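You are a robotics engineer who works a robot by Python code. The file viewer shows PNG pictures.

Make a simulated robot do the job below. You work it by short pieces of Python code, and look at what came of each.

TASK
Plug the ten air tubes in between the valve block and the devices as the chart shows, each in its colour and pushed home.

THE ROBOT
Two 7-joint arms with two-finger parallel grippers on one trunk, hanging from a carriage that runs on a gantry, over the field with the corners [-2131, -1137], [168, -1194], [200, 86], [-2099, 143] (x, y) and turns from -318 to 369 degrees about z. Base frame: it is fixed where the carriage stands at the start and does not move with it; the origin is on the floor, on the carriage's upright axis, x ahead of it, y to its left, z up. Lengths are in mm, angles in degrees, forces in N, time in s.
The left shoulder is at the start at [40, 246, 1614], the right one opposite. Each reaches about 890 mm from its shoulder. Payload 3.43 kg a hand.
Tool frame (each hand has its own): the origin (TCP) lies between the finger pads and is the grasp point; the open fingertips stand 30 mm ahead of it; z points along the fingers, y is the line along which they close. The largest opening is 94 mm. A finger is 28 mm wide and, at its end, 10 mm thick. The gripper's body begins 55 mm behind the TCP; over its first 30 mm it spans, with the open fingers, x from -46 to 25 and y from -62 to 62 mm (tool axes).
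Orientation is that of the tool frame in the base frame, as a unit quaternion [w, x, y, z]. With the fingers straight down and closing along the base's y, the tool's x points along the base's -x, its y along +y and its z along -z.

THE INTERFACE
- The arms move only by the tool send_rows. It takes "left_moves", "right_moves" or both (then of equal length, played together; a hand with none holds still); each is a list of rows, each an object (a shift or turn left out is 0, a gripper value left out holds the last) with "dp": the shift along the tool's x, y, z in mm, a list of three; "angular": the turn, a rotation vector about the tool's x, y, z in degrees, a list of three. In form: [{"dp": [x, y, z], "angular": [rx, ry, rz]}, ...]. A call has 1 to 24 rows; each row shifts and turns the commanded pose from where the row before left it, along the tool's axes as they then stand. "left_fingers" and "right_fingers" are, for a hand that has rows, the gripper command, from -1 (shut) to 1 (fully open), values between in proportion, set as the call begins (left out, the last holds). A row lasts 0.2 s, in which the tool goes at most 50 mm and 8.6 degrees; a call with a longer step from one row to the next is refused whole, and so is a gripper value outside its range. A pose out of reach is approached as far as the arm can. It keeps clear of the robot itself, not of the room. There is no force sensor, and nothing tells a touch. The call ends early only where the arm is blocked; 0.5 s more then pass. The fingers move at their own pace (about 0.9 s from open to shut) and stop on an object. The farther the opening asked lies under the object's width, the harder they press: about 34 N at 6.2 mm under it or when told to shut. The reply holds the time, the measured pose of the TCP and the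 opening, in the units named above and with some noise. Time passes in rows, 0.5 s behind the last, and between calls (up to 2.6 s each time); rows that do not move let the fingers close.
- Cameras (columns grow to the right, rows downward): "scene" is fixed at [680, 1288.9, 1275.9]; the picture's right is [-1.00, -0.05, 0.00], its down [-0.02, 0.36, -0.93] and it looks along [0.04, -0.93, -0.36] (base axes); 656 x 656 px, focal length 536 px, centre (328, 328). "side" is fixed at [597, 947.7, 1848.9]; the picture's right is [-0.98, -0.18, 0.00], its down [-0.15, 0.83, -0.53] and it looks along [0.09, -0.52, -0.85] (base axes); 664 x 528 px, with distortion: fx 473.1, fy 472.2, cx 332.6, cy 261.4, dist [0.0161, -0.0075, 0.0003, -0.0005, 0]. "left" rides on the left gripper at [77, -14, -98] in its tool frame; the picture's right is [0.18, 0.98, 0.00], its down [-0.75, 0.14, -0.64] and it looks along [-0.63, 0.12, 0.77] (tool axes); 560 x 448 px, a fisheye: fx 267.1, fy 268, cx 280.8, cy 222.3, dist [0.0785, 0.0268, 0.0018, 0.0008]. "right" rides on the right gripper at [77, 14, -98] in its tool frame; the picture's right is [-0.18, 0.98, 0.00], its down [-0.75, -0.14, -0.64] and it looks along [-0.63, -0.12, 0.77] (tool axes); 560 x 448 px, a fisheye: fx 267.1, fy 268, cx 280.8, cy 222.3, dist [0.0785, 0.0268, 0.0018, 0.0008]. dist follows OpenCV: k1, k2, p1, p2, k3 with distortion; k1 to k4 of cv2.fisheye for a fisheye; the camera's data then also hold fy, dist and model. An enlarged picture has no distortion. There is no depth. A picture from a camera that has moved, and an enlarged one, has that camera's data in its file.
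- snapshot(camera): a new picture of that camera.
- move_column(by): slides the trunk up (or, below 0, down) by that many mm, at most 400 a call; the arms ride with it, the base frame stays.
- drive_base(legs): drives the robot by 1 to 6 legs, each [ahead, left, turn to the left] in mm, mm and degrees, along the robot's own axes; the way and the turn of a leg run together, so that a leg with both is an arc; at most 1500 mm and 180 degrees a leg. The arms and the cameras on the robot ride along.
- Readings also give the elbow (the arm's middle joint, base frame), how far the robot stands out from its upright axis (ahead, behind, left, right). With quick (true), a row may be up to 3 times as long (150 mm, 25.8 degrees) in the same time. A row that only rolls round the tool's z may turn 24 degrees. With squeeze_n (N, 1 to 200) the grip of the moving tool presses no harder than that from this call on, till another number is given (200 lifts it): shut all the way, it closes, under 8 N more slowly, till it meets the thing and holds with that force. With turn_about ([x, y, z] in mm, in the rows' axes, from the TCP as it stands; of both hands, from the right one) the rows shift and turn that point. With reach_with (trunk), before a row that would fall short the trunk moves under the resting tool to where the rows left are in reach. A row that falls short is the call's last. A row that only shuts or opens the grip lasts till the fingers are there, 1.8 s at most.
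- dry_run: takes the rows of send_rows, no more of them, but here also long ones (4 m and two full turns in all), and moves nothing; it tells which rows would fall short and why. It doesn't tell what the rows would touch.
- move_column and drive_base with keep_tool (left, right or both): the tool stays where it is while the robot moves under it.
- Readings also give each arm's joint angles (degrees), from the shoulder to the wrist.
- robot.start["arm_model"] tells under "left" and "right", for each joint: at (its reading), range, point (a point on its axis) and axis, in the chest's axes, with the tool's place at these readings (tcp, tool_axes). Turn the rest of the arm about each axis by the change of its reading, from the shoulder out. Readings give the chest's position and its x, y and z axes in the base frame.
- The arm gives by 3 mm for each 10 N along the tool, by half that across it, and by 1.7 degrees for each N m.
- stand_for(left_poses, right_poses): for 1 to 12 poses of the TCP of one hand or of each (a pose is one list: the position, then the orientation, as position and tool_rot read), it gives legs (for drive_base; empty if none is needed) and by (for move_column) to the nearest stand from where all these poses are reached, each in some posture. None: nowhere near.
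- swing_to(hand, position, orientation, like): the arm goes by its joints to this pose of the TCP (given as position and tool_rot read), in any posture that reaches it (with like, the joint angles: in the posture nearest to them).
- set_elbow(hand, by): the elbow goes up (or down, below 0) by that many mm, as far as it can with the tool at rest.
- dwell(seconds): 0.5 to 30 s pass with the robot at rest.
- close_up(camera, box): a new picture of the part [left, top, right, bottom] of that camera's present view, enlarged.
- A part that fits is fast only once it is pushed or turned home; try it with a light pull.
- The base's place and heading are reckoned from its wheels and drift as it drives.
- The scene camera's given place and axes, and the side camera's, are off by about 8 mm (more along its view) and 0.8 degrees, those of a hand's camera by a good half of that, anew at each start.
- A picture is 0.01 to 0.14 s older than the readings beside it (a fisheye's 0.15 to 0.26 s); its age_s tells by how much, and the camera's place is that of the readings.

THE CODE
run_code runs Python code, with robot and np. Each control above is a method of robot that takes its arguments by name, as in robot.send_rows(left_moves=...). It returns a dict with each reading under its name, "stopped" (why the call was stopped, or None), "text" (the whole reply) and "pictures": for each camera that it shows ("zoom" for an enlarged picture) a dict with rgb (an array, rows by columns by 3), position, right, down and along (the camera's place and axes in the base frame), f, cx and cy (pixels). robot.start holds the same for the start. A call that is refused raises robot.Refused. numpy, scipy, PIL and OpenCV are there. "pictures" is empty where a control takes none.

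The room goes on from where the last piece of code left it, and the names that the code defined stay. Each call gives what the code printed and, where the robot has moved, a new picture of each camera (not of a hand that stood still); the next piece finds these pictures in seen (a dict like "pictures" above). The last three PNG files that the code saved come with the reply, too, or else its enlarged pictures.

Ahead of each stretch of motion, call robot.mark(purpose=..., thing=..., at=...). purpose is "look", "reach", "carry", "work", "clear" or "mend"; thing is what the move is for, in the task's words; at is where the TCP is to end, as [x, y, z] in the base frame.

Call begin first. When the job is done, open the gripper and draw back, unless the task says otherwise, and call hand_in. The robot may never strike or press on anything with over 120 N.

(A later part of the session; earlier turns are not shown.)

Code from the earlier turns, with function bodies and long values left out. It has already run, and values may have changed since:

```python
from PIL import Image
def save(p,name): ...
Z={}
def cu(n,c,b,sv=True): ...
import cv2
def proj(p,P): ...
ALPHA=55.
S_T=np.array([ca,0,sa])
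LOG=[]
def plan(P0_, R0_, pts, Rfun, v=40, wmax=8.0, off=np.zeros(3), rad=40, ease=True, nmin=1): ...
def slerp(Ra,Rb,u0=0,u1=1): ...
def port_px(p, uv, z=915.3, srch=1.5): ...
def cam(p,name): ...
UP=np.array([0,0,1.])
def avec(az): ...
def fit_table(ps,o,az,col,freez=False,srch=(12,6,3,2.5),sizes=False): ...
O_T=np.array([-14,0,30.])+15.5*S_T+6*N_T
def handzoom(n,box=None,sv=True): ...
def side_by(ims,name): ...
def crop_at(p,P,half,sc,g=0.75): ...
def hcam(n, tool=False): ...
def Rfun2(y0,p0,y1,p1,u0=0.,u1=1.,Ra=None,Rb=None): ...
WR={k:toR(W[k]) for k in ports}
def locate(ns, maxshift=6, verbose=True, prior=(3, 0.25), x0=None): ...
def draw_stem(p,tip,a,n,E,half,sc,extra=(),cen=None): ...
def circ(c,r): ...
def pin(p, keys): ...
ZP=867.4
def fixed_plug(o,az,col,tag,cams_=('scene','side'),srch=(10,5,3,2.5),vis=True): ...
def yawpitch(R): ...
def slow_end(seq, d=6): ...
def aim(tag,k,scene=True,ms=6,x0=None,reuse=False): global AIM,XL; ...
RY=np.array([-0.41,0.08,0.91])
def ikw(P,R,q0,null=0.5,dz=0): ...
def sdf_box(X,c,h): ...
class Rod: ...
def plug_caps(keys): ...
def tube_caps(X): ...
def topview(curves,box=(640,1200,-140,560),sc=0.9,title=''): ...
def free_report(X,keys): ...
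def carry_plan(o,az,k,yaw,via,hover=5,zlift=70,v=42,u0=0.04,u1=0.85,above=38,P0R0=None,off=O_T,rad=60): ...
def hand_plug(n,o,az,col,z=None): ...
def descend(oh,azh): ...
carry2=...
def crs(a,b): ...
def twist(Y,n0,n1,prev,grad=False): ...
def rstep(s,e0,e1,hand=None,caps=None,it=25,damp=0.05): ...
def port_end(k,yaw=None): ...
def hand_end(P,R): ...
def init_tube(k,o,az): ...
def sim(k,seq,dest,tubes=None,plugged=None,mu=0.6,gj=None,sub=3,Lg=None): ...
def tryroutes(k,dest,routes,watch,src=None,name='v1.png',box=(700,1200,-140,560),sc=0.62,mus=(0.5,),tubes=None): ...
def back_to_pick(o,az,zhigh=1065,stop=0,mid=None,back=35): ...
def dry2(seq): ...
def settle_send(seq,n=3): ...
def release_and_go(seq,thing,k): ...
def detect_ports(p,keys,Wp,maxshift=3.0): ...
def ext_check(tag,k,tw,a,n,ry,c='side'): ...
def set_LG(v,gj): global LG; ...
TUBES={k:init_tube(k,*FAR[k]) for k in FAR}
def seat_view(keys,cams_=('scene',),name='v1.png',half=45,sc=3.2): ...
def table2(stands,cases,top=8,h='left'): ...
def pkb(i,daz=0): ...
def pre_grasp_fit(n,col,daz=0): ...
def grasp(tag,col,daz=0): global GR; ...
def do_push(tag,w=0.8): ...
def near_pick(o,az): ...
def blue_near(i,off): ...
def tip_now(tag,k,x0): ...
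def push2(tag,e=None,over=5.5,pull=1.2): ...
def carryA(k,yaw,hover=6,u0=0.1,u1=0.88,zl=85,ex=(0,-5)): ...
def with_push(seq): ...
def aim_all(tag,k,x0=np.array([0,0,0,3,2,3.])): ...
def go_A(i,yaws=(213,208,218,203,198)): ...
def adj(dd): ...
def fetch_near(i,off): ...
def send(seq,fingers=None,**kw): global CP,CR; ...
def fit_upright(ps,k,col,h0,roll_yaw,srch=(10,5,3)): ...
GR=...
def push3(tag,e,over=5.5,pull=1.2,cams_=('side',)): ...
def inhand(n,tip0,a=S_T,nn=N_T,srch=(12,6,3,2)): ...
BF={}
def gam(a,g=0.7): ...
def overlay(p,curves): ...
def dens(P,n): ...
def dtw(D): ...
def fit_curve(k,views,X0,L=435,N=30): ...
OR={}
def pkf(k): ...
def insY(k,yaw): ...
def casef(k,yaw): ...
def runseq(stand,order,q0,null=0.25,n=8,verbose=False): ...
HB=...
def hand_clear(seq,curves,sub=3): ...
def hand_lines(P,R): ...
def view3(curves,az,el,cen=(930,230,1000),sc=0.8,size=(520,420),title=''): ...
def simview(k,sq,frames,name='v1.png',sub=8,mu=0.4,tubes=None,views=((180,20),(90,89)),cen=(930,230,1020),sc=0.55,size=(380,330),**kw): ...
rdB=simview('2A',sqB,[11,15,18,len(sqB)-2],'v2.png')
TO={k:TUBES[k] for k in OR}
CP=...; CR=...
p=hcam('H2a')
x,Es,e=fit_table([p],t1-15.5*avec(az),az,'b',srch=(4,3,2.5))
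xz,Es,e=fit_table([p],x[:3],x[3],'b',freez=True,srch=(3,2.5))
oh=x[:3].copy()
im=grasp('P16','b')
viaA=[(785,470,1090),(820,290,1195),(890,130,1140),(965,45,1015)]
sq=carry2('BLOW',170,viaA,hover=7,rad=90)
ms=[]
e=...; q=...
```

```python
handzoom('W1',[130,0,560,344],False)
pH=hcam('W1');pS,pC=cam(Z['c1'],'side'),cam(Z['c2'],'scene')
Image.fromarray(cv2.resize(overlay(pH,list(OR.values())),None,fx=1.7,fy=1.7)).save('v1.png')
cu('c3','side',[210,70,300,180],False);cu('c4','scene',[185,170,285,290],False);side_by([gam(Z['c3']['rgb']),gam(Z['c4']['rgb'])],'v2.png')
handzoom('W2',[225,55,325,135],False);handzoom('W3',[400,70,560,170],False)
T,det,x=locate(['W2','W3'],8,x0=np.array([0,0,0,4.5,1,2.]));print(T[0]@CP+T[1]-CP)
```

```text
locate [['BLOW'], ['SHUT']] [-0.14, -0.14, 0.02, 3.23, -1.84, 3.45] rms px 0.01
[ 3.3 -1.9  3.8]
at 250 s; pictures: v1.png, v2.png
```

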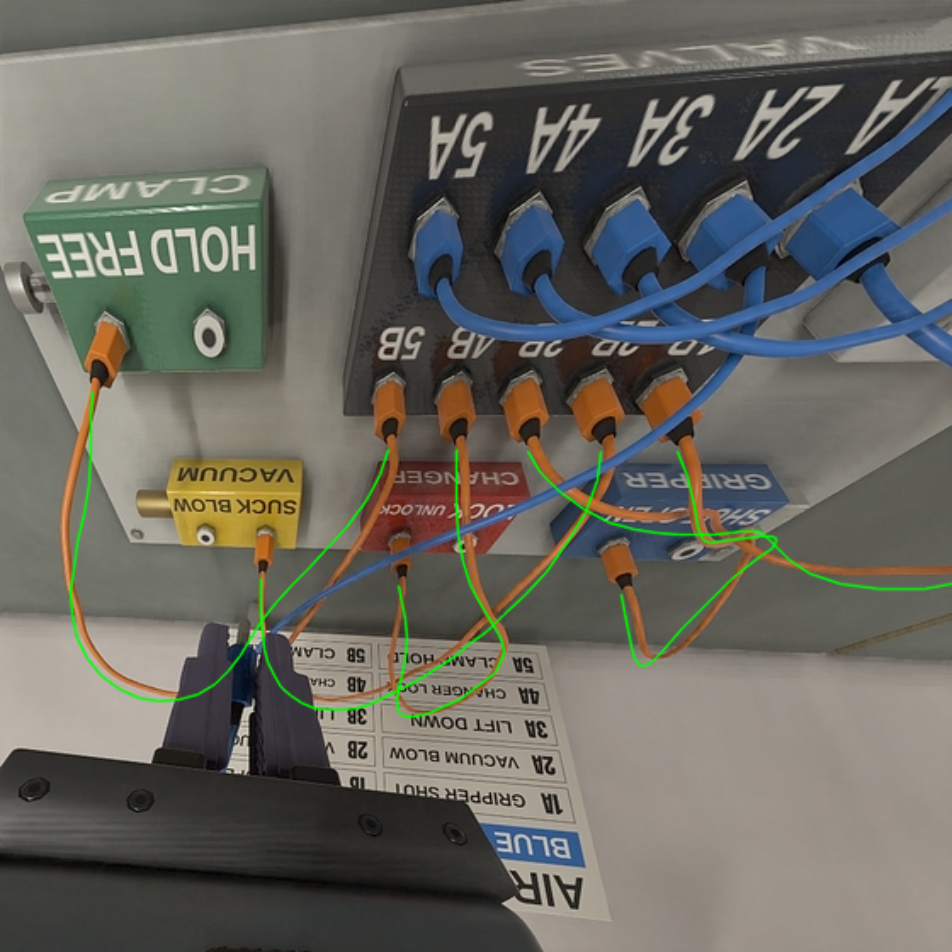

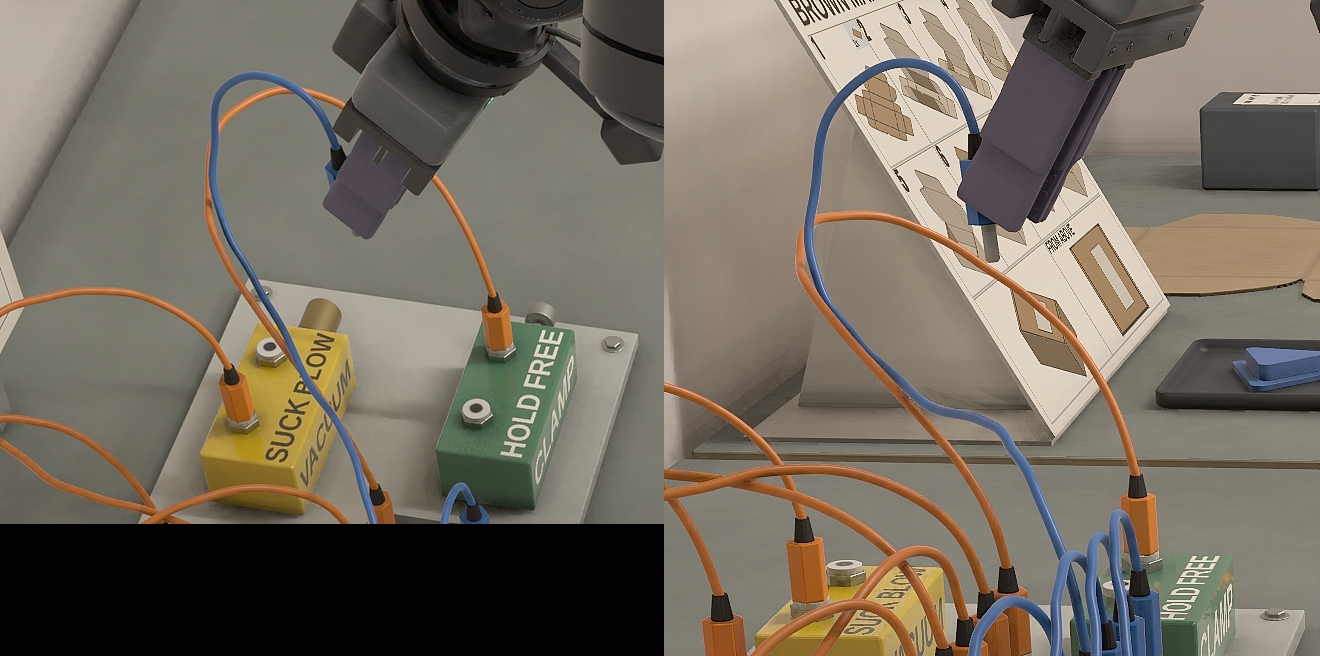

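```python
SH=np.array([3.6,-0.5,2.5]);off=GR['tip']-15.5*GR['a'];y0,p0=yawpitch(CR);Oh=WR['BLOW']-SH+[0,0,15.5+7]
sq=slow_end(plan(CP,CR,[np.array([968,44,1012.]),Oh+[-6,0,36],Oh],Rfun2(y0,p0,170,-35,0,0.35,Ra=CR),off=off,v=32,rad=50),4)
if dry2(with_push(sq)):
    r=settle_send(sq,3)
    cu('c3','side',[200,80,300,190],False);cu('c4','scene',[160,190,280,320],False);side_by([gam(Z['c3']['rgb']),gam(Z['c4']['rgb'])],'v2.png')
    aim_all('A16','BLOW',x0=np.array([0,0,0,3.5,0,2.5]))
```

```text
11 every row is in reach
t 252.7 stopped None pos [993.6, 33.8, 971.9] q [0.299, 0.084, 0.95, -0.025] w 14.8 J [31.9, 86.1, -57.3, 90.8, -41.3, -30.7, 135.8] chest [192.9, 80.7, 1354.1]
   err [ 1.1 -0.4  2.3] [0.17, 0.04, -0.06]
stem in hand [8.32, -0.54, 51.22] moved [0.36, 0.18] 0.18 42 score 32
locate [['BLOW'], ['BLOW'], ['LOCK'], []] [0.12, -0.05, -0.06, 2.06, 0.85, 2.28] rms px 0.1
TCP shift [2.1 0.8 2.4] axis [0.005, -0.003, -1.0]
port local [0.01, 0.01, 0.0]
tip - port (hand) [-1.38, 1.47, 6.53]
no ports for pin
scene: depth -0.79 res 0.48 31 tip - port (both) [-2.06, 1.54, 6.92]
pin 2 [1.08, -0.08] sd [0.23, 0.01]
side depth 0.03 res 0.5 -> [-1.36, 1.47, 6.51]
at 253 s; pictures: scene, left, side, v2.png, v1.png
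```

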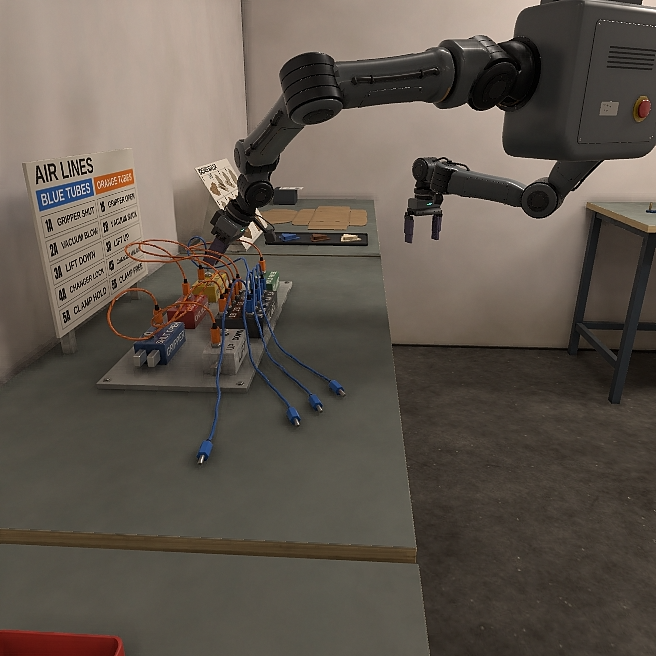

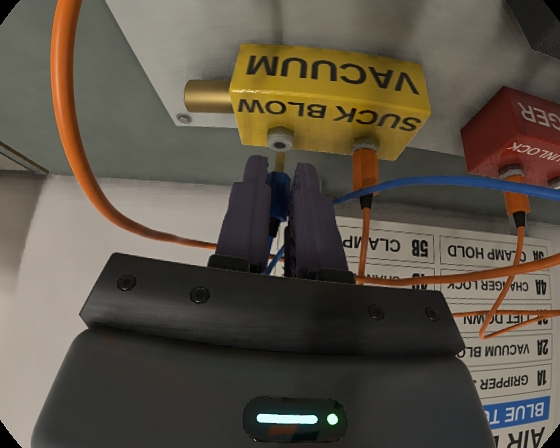

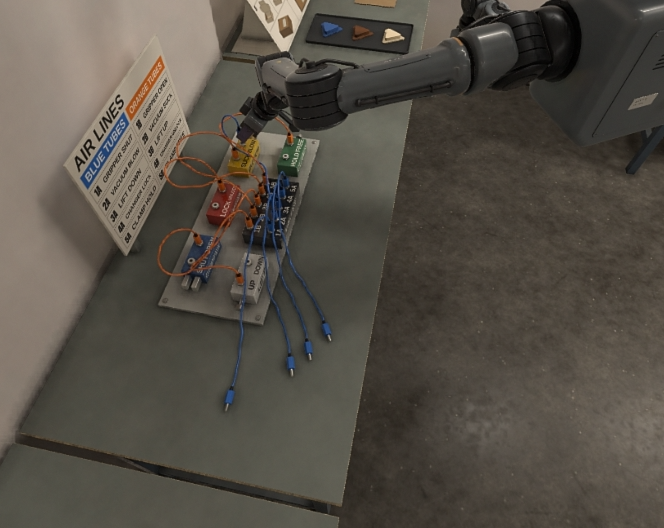

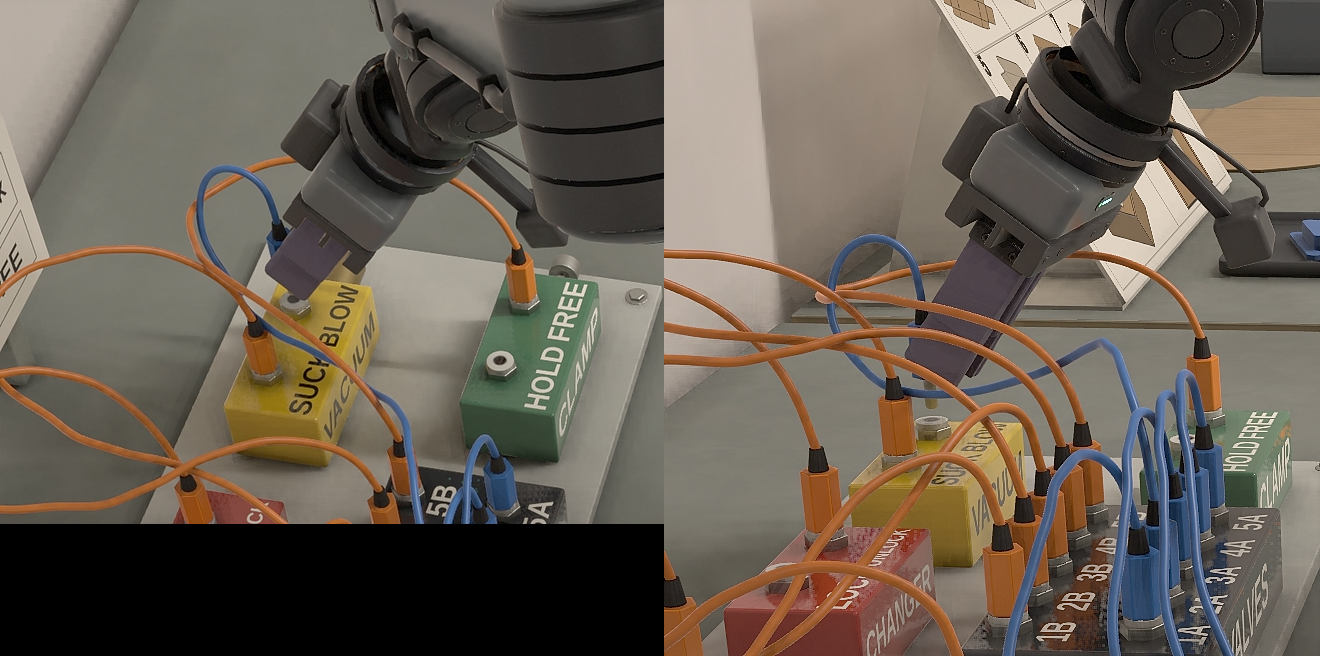

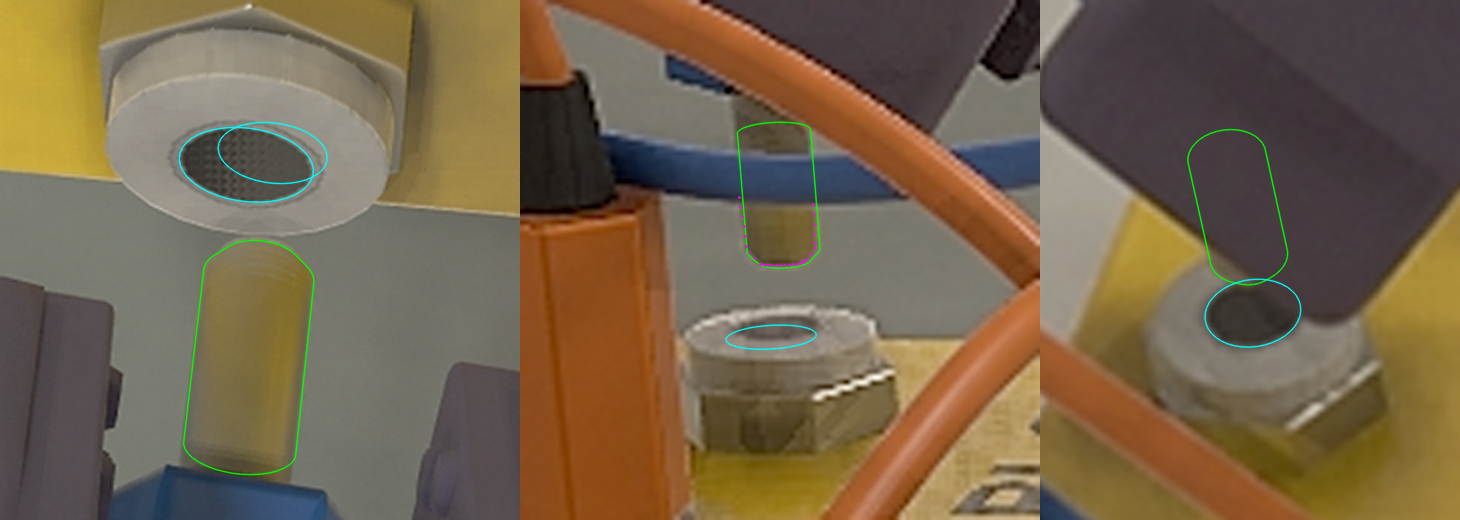

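```python
e=AIM['e']+1.0*(CR@RY);print(e)
d=push3('S16',e,cams_=('scene','side'))
```

```text
[-0.5  1.4  6. ]
12 every row is in reach
t 255.2 stopped None pos [993.6, 31.6, 947.8] q [0.301, 0.084, 0.95, -0.025] w 14.8 J [30.4, 83.8, -58.1, 88.3, -38.0, -31.1, 134.0] chest [193.0, 80.7, 1353.9]
   err [ 0.6 -1.2 -0.6] [0.15, -0.17, -0.05]
locate [[], [], [], []] [-0.0, 0.0, 0.0, -0.0, 0.0, 0.0] rms px nan
SEATED tip [-2.98, -0.8, -16.98] ports 0
at 255 s; pictures: scene, left, side, v2.png
```

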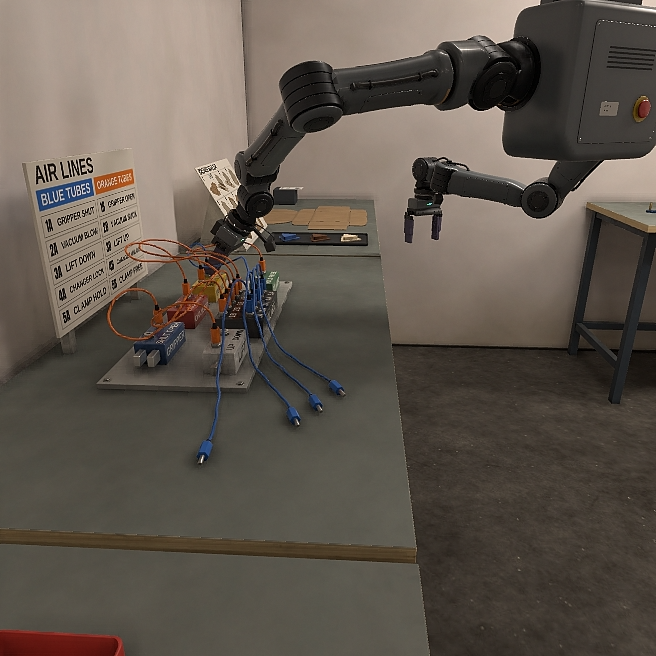

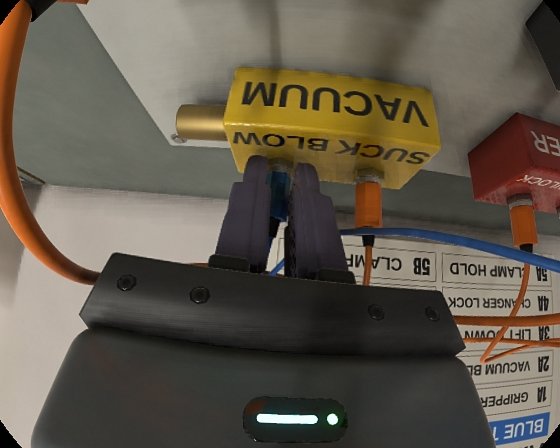

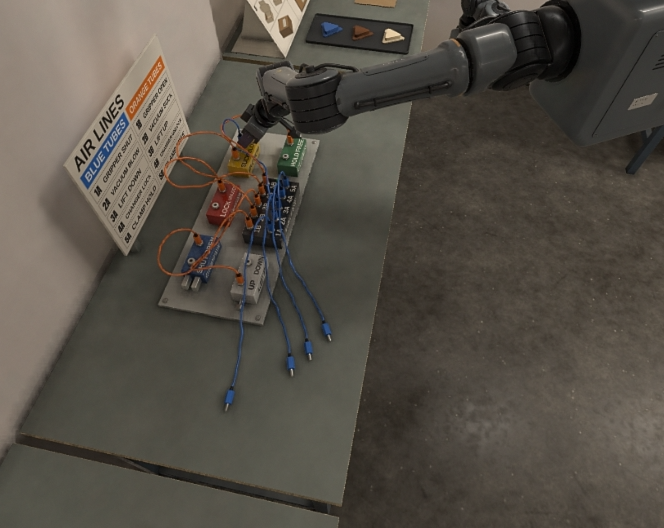

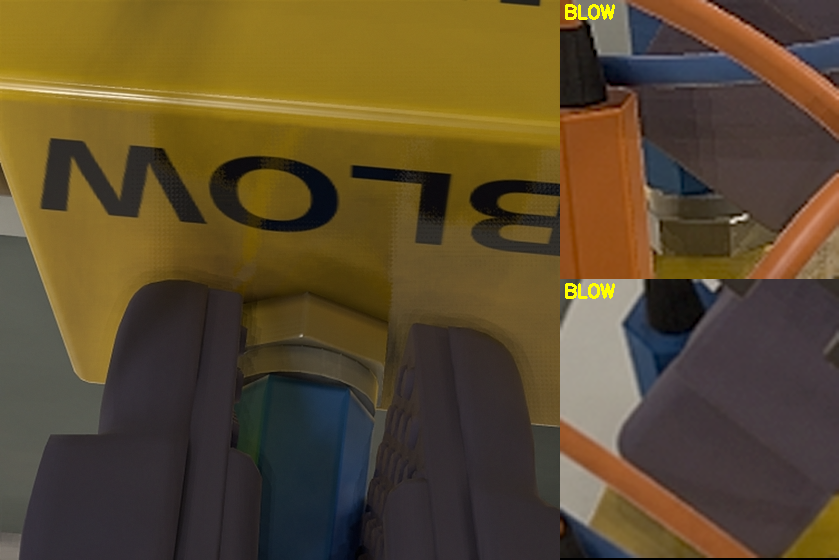

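```python
o,az,ims=fixed_plug(*BF['4A'],'b','F4');BF['4A']=(o,az)
OFFP=np.array([-5.2,-1.5,-1.1])
def leave_to_pick(o,az,mids,back=45,stop=0,v=44):
    y0,p0=yawpitch(CR);O0=CP+CR@O_T;Ob=O0-CR[:,2]*back
    pts=[Ob]+[np.array(m,float) for m in mids]+[o+[0,0,70],o+[0,0,stop]]
    Ls=np.linalg.norm(np.diff([O0]+pts,axis=0),axis=1);T=Ls.sum()
    return slow_end(plan(CP,CR,pts,Rfun2(y0,p0,az,ALPHA,(Ls[0]+0.75*Ls[1])/T,1-(50-stop)/T,Ra=CR),off=O_T,v=v,rad=60),5)
def jcheck(sq,step=3,null=0.15):
    q=np.array(LOG[-1]['left_joint angles']);ms=[]
    for P,R in sq: q,e,m=ikw(P,R,q,null=null);ms.append((np.round(q).astype(int).tolist(),round(m) if e<1 else -99))
    print(ms[::step]+ms[-1:],'min',min(m for _,m in ms));return min(m for _,m in ms)
sq=leave_to_pick(o+OFFP,az,[(930,48,1055),(820,250,1060)]);dry2(sq);jcheck(sq)
print([np.round(P+R@O_T).astype(int).tolist() for P,R in sq])
HB[4]=((86,-14,-108),(17,20,17));HB.append(((55,-14,-118),(25,8,8)))
def hand_clear(seq,curves,sub=3,plug=True,lim=25):
    out={}
    for k,X in curves.items():
        X=dens(X,120);best=(1e9,)
        for i,((P0_,R0_),(P1_,R1_)) in enumerate(zip(seq[:-1],seq[1:])):
            for u in np.linspace(0,1,sub+1)[1:]:
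                P,R=P0_+(P1_-P0_)*u,slerp(R0_,R1_)(u);Xt=(X-P)@R
                for j,(c,h) in enumerate(HB):
                    d=sdf_box(Xt,np.array(c,float),np.array(h,float))[0]-2
                    if d.min()<best[0]: best=(round(float(d.min())),i,['f+','f-','body','back','cam','wrist','camarm'][j],np.round(X[d.argmin()]).astype(int).tolist())
                if plug:
                    A=P+R@(O_T+15.5*S_T);B=P+R@(O_T-36*S_T);t=np.clip((X-A)@(B-A)/((B-A)@(B-A)),0,1);d=np.linalg.norm(X-A-t[:,None]*(B-A),axis=1)-10
                    if d.min()<best[0]: best=(round(float(d.min())),i,'plug',np.round(X[d.argmin()]).astype(int).tolist())
        if best[0]<lim: out[k]=best
    return out
print(hand_clear(sq[3:],{**OR,**{k:TUBES[k].X for k in['1A','3A','5A']}},plug=False))
```

```text
plug [719.55, 582.41, 867.28, 110.58] 0.03 [50, 47]
20 every row is in reach
[([25, 87, -51, 93, -40, -32, 137], 35), ([45, 102, -62, 115, -57, -27, 150], 22), ([46, 121, -67, 118, -56, 3, 131], 26), ([31, 128, -71, 113, -54, 20, 108], 19), ([6, 122, -75, 105, -49, 22, 92], 25), ([-11, 109, -74, 96, -51, 9, 82], 33), ([-9, 90, -75, 80, -60, -3, 76], 24), ([-8, 89, -76, 79, -60, -3, 76], 24)] min 19
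[[1003, 31, 934], [980, 36, 970], [958, 41, 1007], [934, 56, 1039], [909, 88, 1055], [887, 128, 1057], [865, 168, 1058], [843, 208, 1059], [823, 249, 1055], [807, 291, 1044], [794, 332, 1029], [781, 373, 1014], [768, 414, 999], [754, 455, 983], [741, 497, 968], [728, 537, 952], [717, 571, 928], [714, 581, 888], [714, 581, 871], [714, 581, 866]]
{'3A': (24, 14, 'f+', [765, 582, 867]), '5A': (22, 15, 'back', [720, 471, 865])}
at 255 s; pictures: scene, side, 621_zoom.png, 622_zoom.png
```

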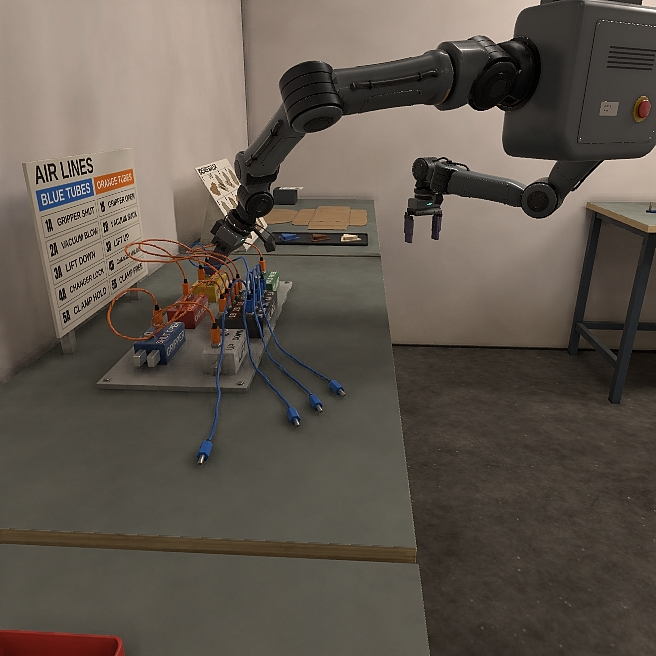

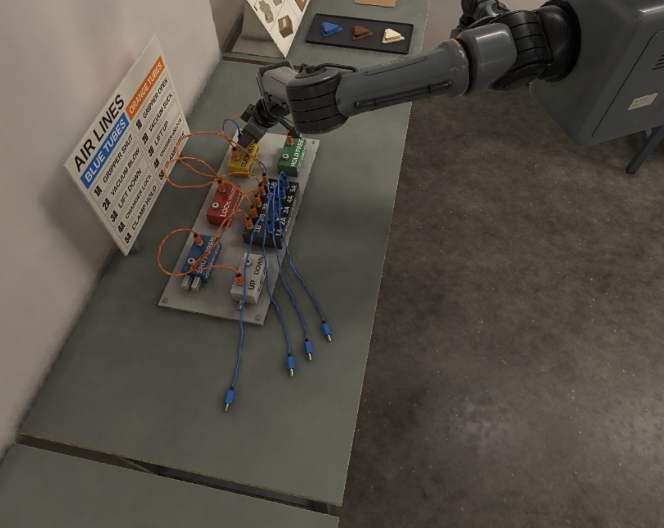

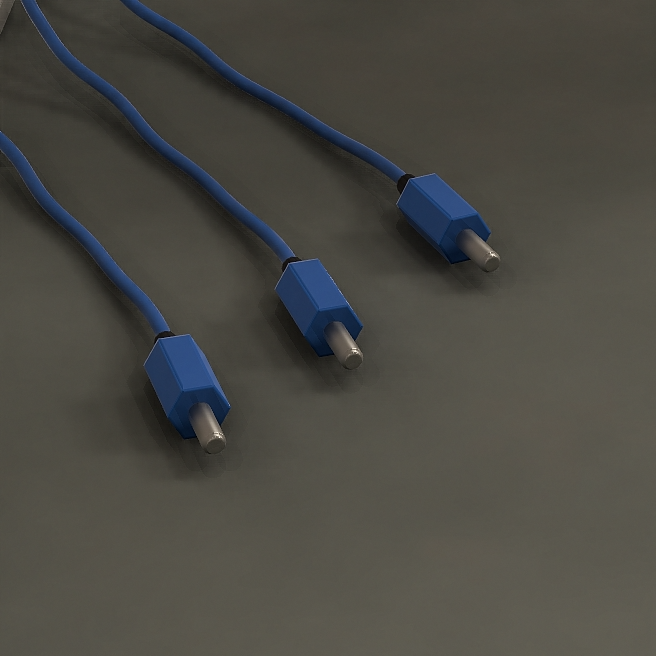

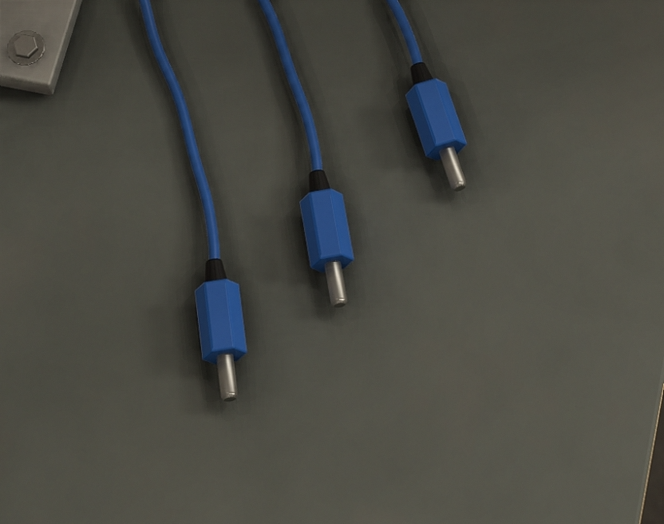

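```python
r=release_and_go(sq,'free plug of the blue tube from 4A','BLOW')
handzoom('P17a',sv=False);ot=pre_grasp_fit('P17a','b');save(Z['P17a'],'v1.png')
cu('c1','side',[150,80,330,270],False);cu('c2','scene',[110,190,290,370],False);side_by([gam(Z['c1']['rgb']),gam(Z['c2']['rgb'])],'v2.png')
```

```text
t 256.2 stopped None pos [993.5, 31.6, 947.9] q [0.301, 0.084, 0.95, -0.025] w 24.5 J [30.4, 83.8, -58.1, 88.3, -38.0, -31.1, 134.0] chest [193.0, 80.7, 1354.1]
   err [ 0.5 -1.2 -0.5] [0.15, -0.17, -0.05]
t 260.8 stopped None pos [724.9, 551.6, 890.3] q [-0.379, 0.506, 0.729, 0.263] w 24.5 J [2.0, 88.8, -85.8, 79.1, -60.1, -2.8, 76.2] chest [193.0, 80.8, 1353.7]
   err [-0.7  0.7  1.4] [-0.06, -0.02, -0.11]
before grip: s,n,y [0.3, 0.66, 1.5] yaw 0.4 e 0.29 122
at 261 s; pictures: scene, left, side, v1.png, v2.png
```

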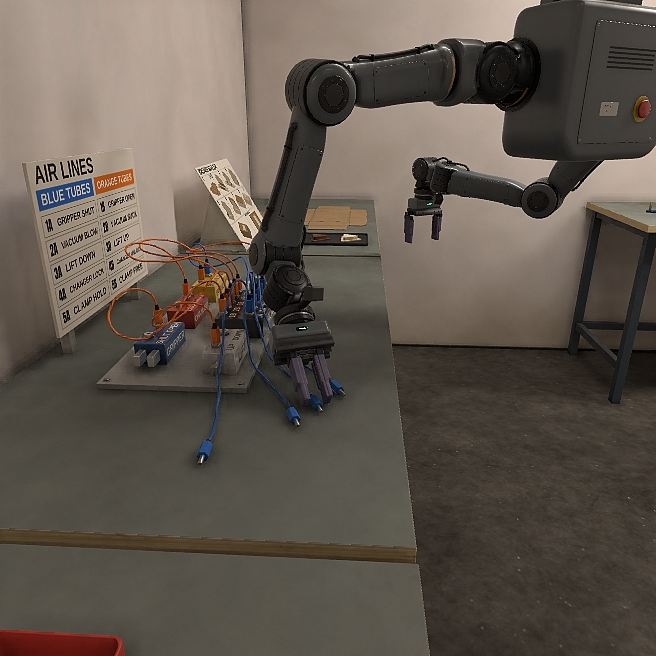

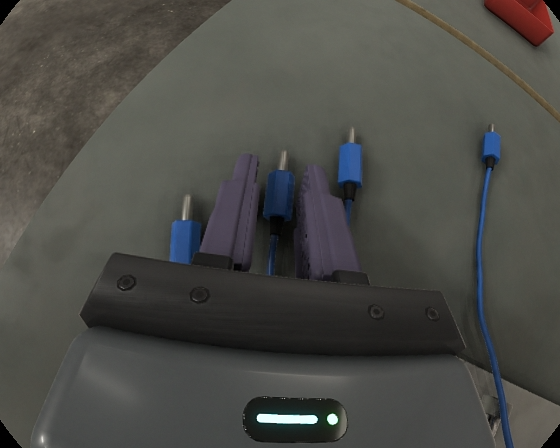

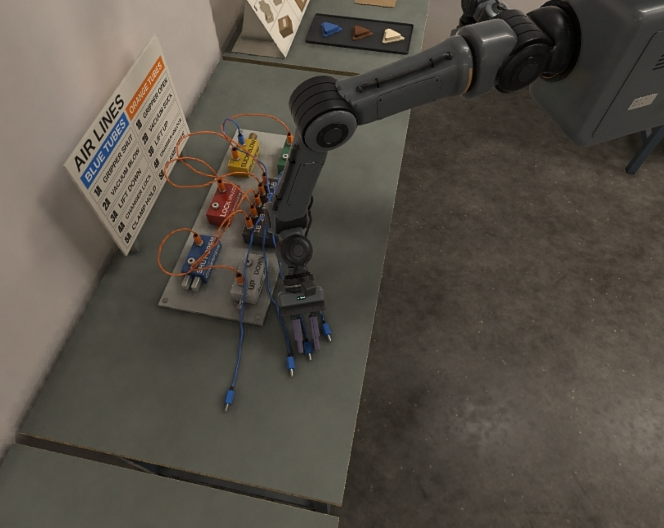

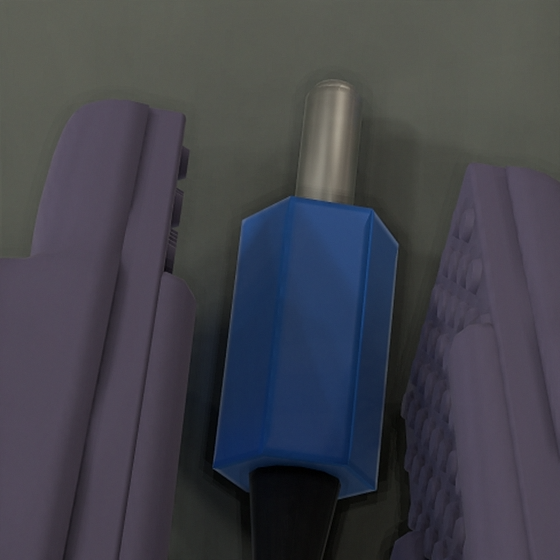

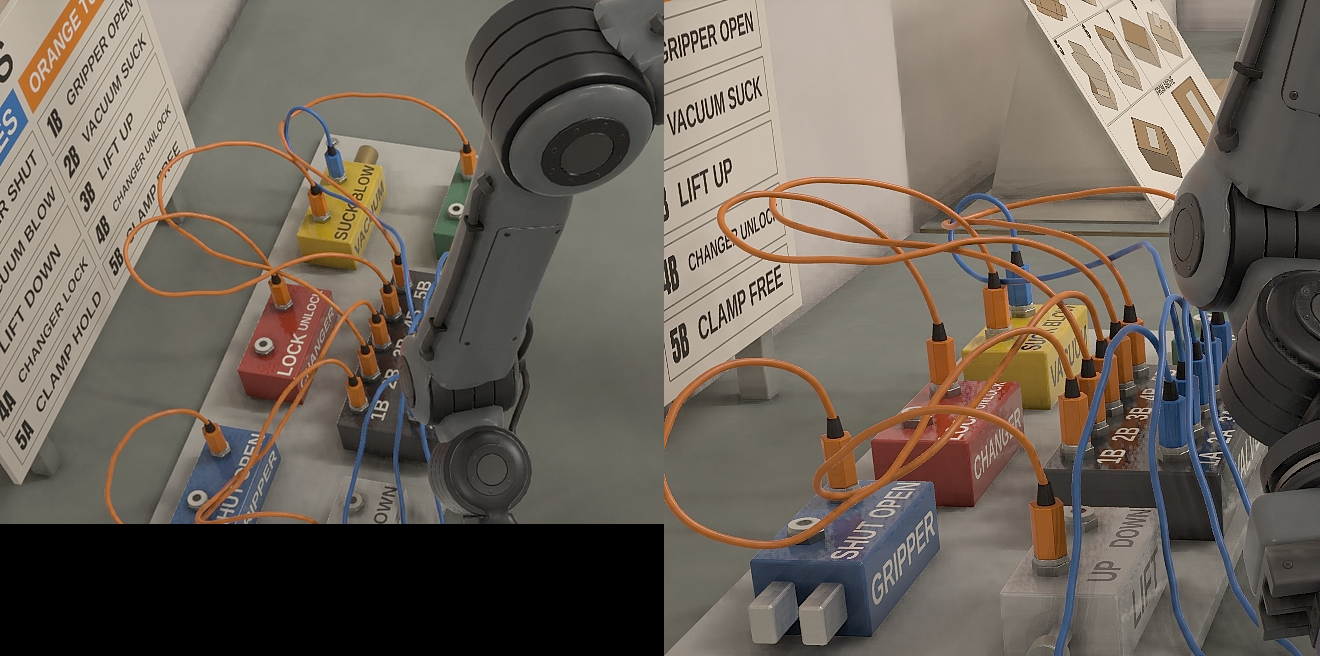

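```python
im=grasp('P17','b');GR['tip']=GR['tip']-0.4*RY;print(GR)
cands={}
for k in['LOCK','SHUT','DOWN','HOLD']:
    L=[]
    for n,p in Z.items():
        if 'position' in p and np.linalg.norm(np.array(p['position'])-[680,1288.9,1275.9])<30 and p['f']>2000:
            q=cam(p,'scene');u,v=proj(q,WR[k])[0]
            if 50<u<600 and 50<v<600: L.append((n,round(p['f'])))
    cands[k]=L;print(k,L)
rows=[]
for k in cands:
    ims=[]
    for n,f in cands[k][:7]:
        q=cam(Z[n],'scene');a=crop_at(q,WR[k],int(36*f/3200),200/(2*int(36*f/3200)));a=cv2.resize(a,(200,200));cv2.putText(a,n,(3,14),0,0.5,(255,255,0));ims.append(a)
    rows.append(np.hstack(ims+[np.zeros((200,200,3),np.uint8)]*(7-len(ims))))
Image.fromarray(np.vstack(rows)).save('v1.png')
```

```text
before grip: s,n,y [0.3, 0.66, 1.5] yaw 0.4 e 0.29 122
t 261.6 stopped None pos [724.9, 551.6, 890.3] q [-0.38, 0.506, 0.728, 0.264] w 14.4 J [2.0, 88.8, -85.9, 79.1, -60.1, -2.8, 76.2] chest [193.0, 80.8, 1353.7]
   err [-0.7  0.7  1.4] [0.11, 0.05, -0.18]
stem in hand [8.99, -0.01, 51.67] moved [-0.52, 0.44] 0.35 42 score 16
{'tip': array([ 9.2, -0. , 51.3]), 'a': array([0.6, 0. , 0.8]), 'n': array([ 0.8,  0. , -0.6]), 'col': 'b', 'w': 14.4}
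LOCK [('A5c', 3198), ('A5xc', 3198), ('A6c', 3198), ('t7c', 2346), ('A7c', 3198), ('t9c', 2070), ('A8c', 3198), ('A9c', 3198), ('c4', 2706), ('A16c', 3198)]
SHUT [('A6c', 3198), ('t7c', 2346), ('t9c', 2070)]
DOWN [('A2c', 3198), ('A3c', 3198), ('A4c', 3198), ('A5c', 3198), ('A5xc', 3198), ('t6c', 2346), ('t7c', 2346), ('t9c', 2070), ('A8c', 3198), ('A9c', 3198), ('t13c', 3198), ('A11c', 3198), ('A12c', 3198), ('A13c', 3198), ('t14c', 3198), ('A14c', 3198)]
HOLD [('L6c', 3198), ('L7c', 3198), ('L8c', 3198), ('L9c', 3198), ('L10c', 3198), ('L11c', 3198), ('L12c', 3198), ('P2scene', 3198), ('A2c', 3198), ('A3c', 3198), ('A4c', 3198), ('A5c', 3198), ('A5xc', 3198), ('t5c', 2706), ('t6c', 2346), ('P10scene', 3198), ('A10c', 3198), ('A11c', 3198), ('A12c', 3198), ('A13c', 3198), ('t14c', 3198), ('A14c', 3198), ('A15c', 3198), ('tb4', 5026), ('c4', 2706)]
at 262 s; pictures: scene, left, side, v1.png
```

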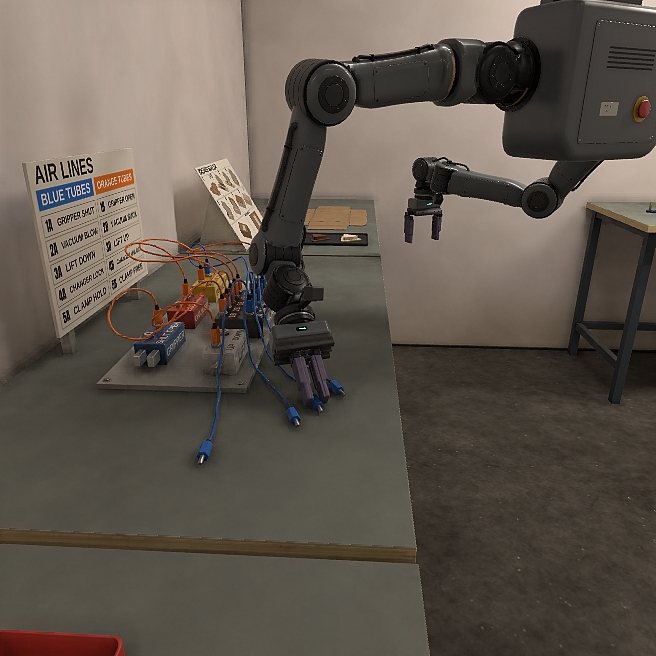

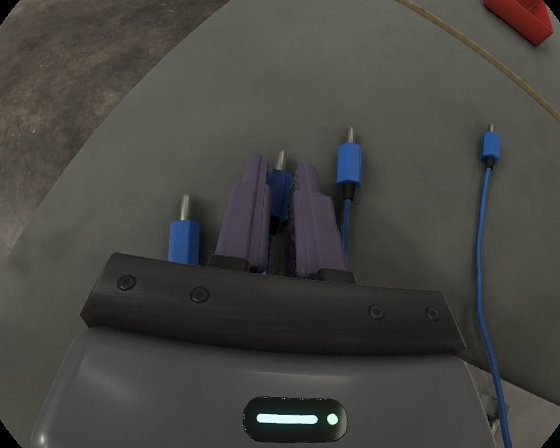

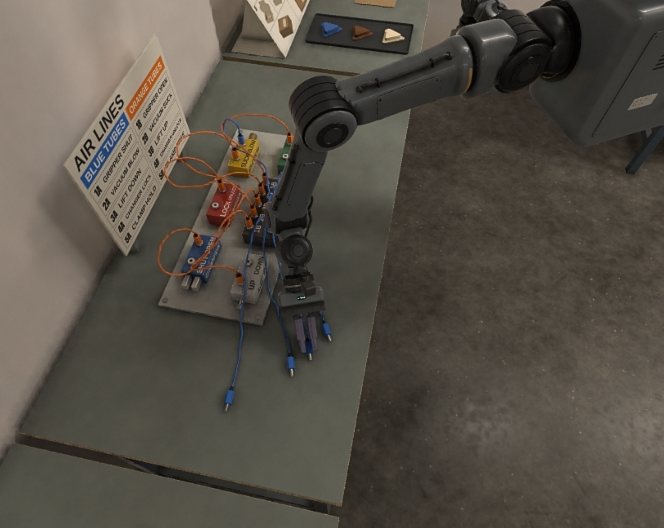

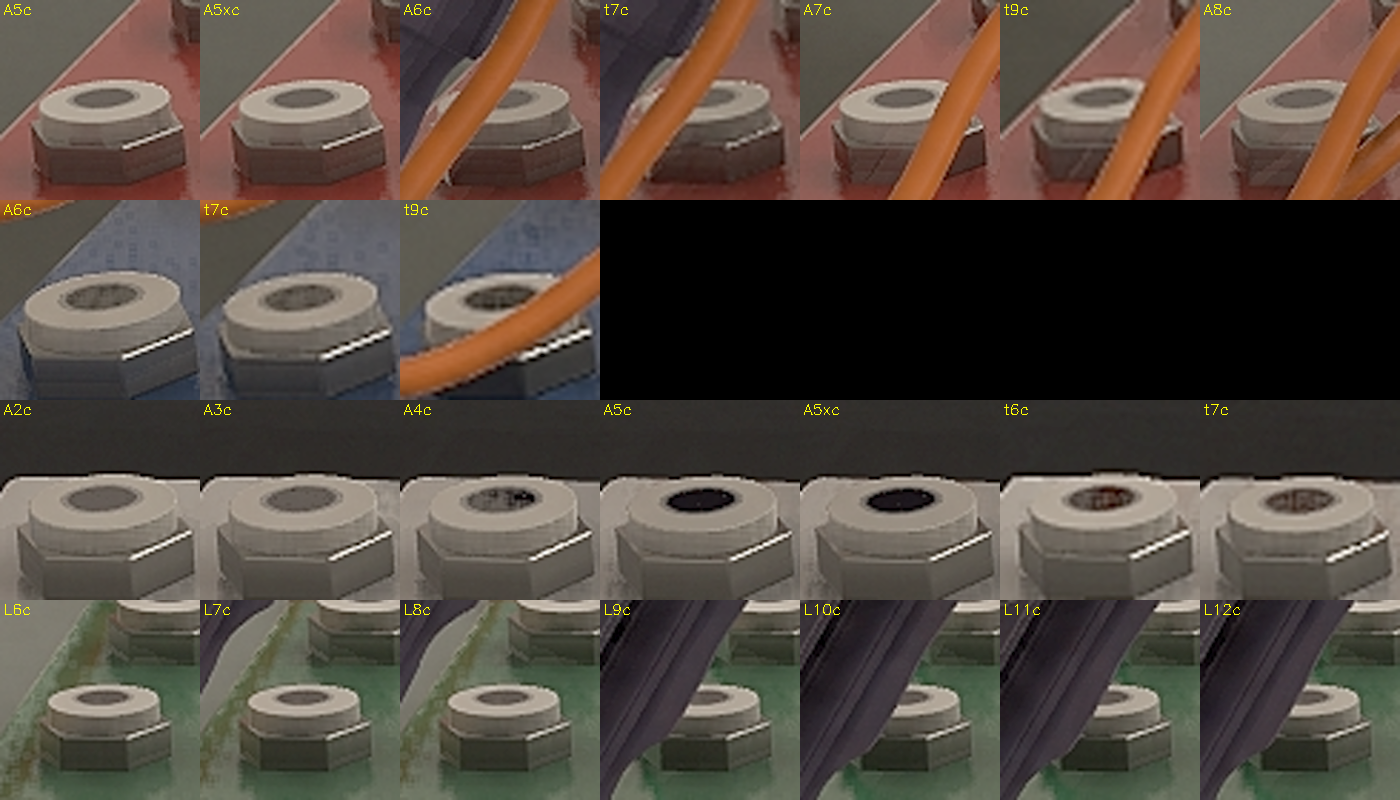

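```python
PINS={};ims=[]
for k,n in[('LOCK','A5c'),('SHUT','A6c'),('DOWN','A2c'),('HOLD','L6c'),('BLOW','A16c')]:
    q=cam(Z[n],'scene');uv=proj(q,WR[k])[0];px,rad,e=port_px(q,uv+[1,-1],WR[k][2],1.2);px,rad,e=port_px(q,px,WR[k][2],0.9);PINS[k]=(px-uv)/q['f'];print(k,np.round(px-uv,2),round(rad,2),round(e,2))
    q2=dict(q);q2['cx']+=(px-uv)[0];q2['cy']+=(px-uv)[1];ims.append(draw_stem(q2,WR[k]+[0,0,30],-UP,avec(0),[],30,4,[circ(WR[k],3.66),circ(WR[k],7.8)],cen=WR[k]))
side_by(ims,'v3.png')
_pin=pin
def pin(p,keys):
    if np.linalg.norm(np.array(p['position'])[2]-1275.9)<30 and keys[0] in PINS:
        q=dict(p);q['cx']+=PINS[keys[0]][0]*p['f'];q['cy']+=PINS[keys[0]][1]*p['f'];return q
    return _pin(p,keys)
TUBES['2A']=rdB;SH=np.array([3.0,0.5,2.0])
via4=[(760,480,1080),(850,370,1160),(950,320,1080),(1000,280,985)]
sq=carry2('LOCK',142,via4,hover=7,rad=80,above=22,u1=0.75);dry2(with_push(sq));jcheck(with_push(sq))
print(hand_clear(sq,OR))
for i,(P,R) in enumerate(sq): print(i,np.round(P+R@O_T),np.round(yawpitch(R)),round(np.linalg.norm(hand_end(P,R)[0]-port_end('4A')[0])))
rd4=simview('4A',[(CP,CR)]+sq,[8,11,14,len(sq)-1],'v1.png',tubes={**TO,'4A':TUBES['4A']})
```

```text
LOCK [ 0.9 -1.1] 3.63 0.08
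SHUT [-0.4 -1.7] 3.55 0.1
DOWN [ 0.1 -0.6] 3.62 0.07
HOLD [ 1.  -1.2] 3.64 0.06
BLOW [ 1.4 -1.9] 3.54 0.12
22 every row is in reach
[([-6, 92, -78, 83, -60, -2, 77], 24), ([-3, 121, -87, 103, -36, 15, 79], 26), ([20, 141, -90, 107, -38, 29, 76], 6), ([52, 144, -79, 104, -57, 28, 77], 3), ([72, 138, -93, 101, -39, 15, 84], 9), ([58, 119, -105, 90, -10, 13, 96], 28), ([26, 107, -93, 83, 11, 11, 112], 40), ([13, 102, -87, 79, 17, 10, 116], 45), ([13, 102, -87, 79, 17, 10, 116], 45)] min 3
{'4B': (-2, 15, 'plug', [1012, 263, 1013]), '2B': (2, 15, 'f-', [992, 245, 1013]), '3B': (10, 17, 'body', [931, 267, 992])}
0 [716. 578. 887.] [111.  55.] 380
1 [720. 569. 924.] [113.  49.] 366
2 [727. 553. 960.] [115.  42.] 348
3 [736. 533. 994.] [118.  35.] 332
4 [ 746.  512. 1028.] [120.  27.] 320
5 [ 759.  488. 1059.] [123.  20.] 309
6 [ 776.  463. 1087.] [126.  12.] 301
7 [ 796.  436. 1111.] [128.   5.] 294
8 [ 820.  408. 1130.] [131.  -3.] 288
9 [ 848.  380. 1139.] [133. -10.] 279
10 [ 881.  356. 1132.] [136. -18.] 263
11 [ 911.  339. 1111.] [139. -25.] 243
12 [ 939.  324. 1084.] [141. -33.] 223
13 [ 963.  309. 1054.] [142. -35.] 203
14 [ 982.  294. 1020.] [142. -35.] 185
15 [1001.  277.  987.] [142. -35.] 174
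16 [1021.  254.  959.] [142. -35.] 172
17 [1022.  252.  943.] [142. -35.] 170
18 [1022.  252.  939.] [142. -35.] 169
T 131 tw -47 20 [[865, 195, 955], [878, 188, 982], [904, 173, 996], [932, 157, 998], [961, 142, 995], [991, 129, 993], [1023, 124, 996], [1053, 131, 1006], [1074, 151, 1020], [1081, 180, 1030], [1072, 211, 1031], [1055, 235, 1019], [1037, 249, 996], [1026, 253, 966]]
at 262 s; pictures: scene, side, v3.png, v1.png
```

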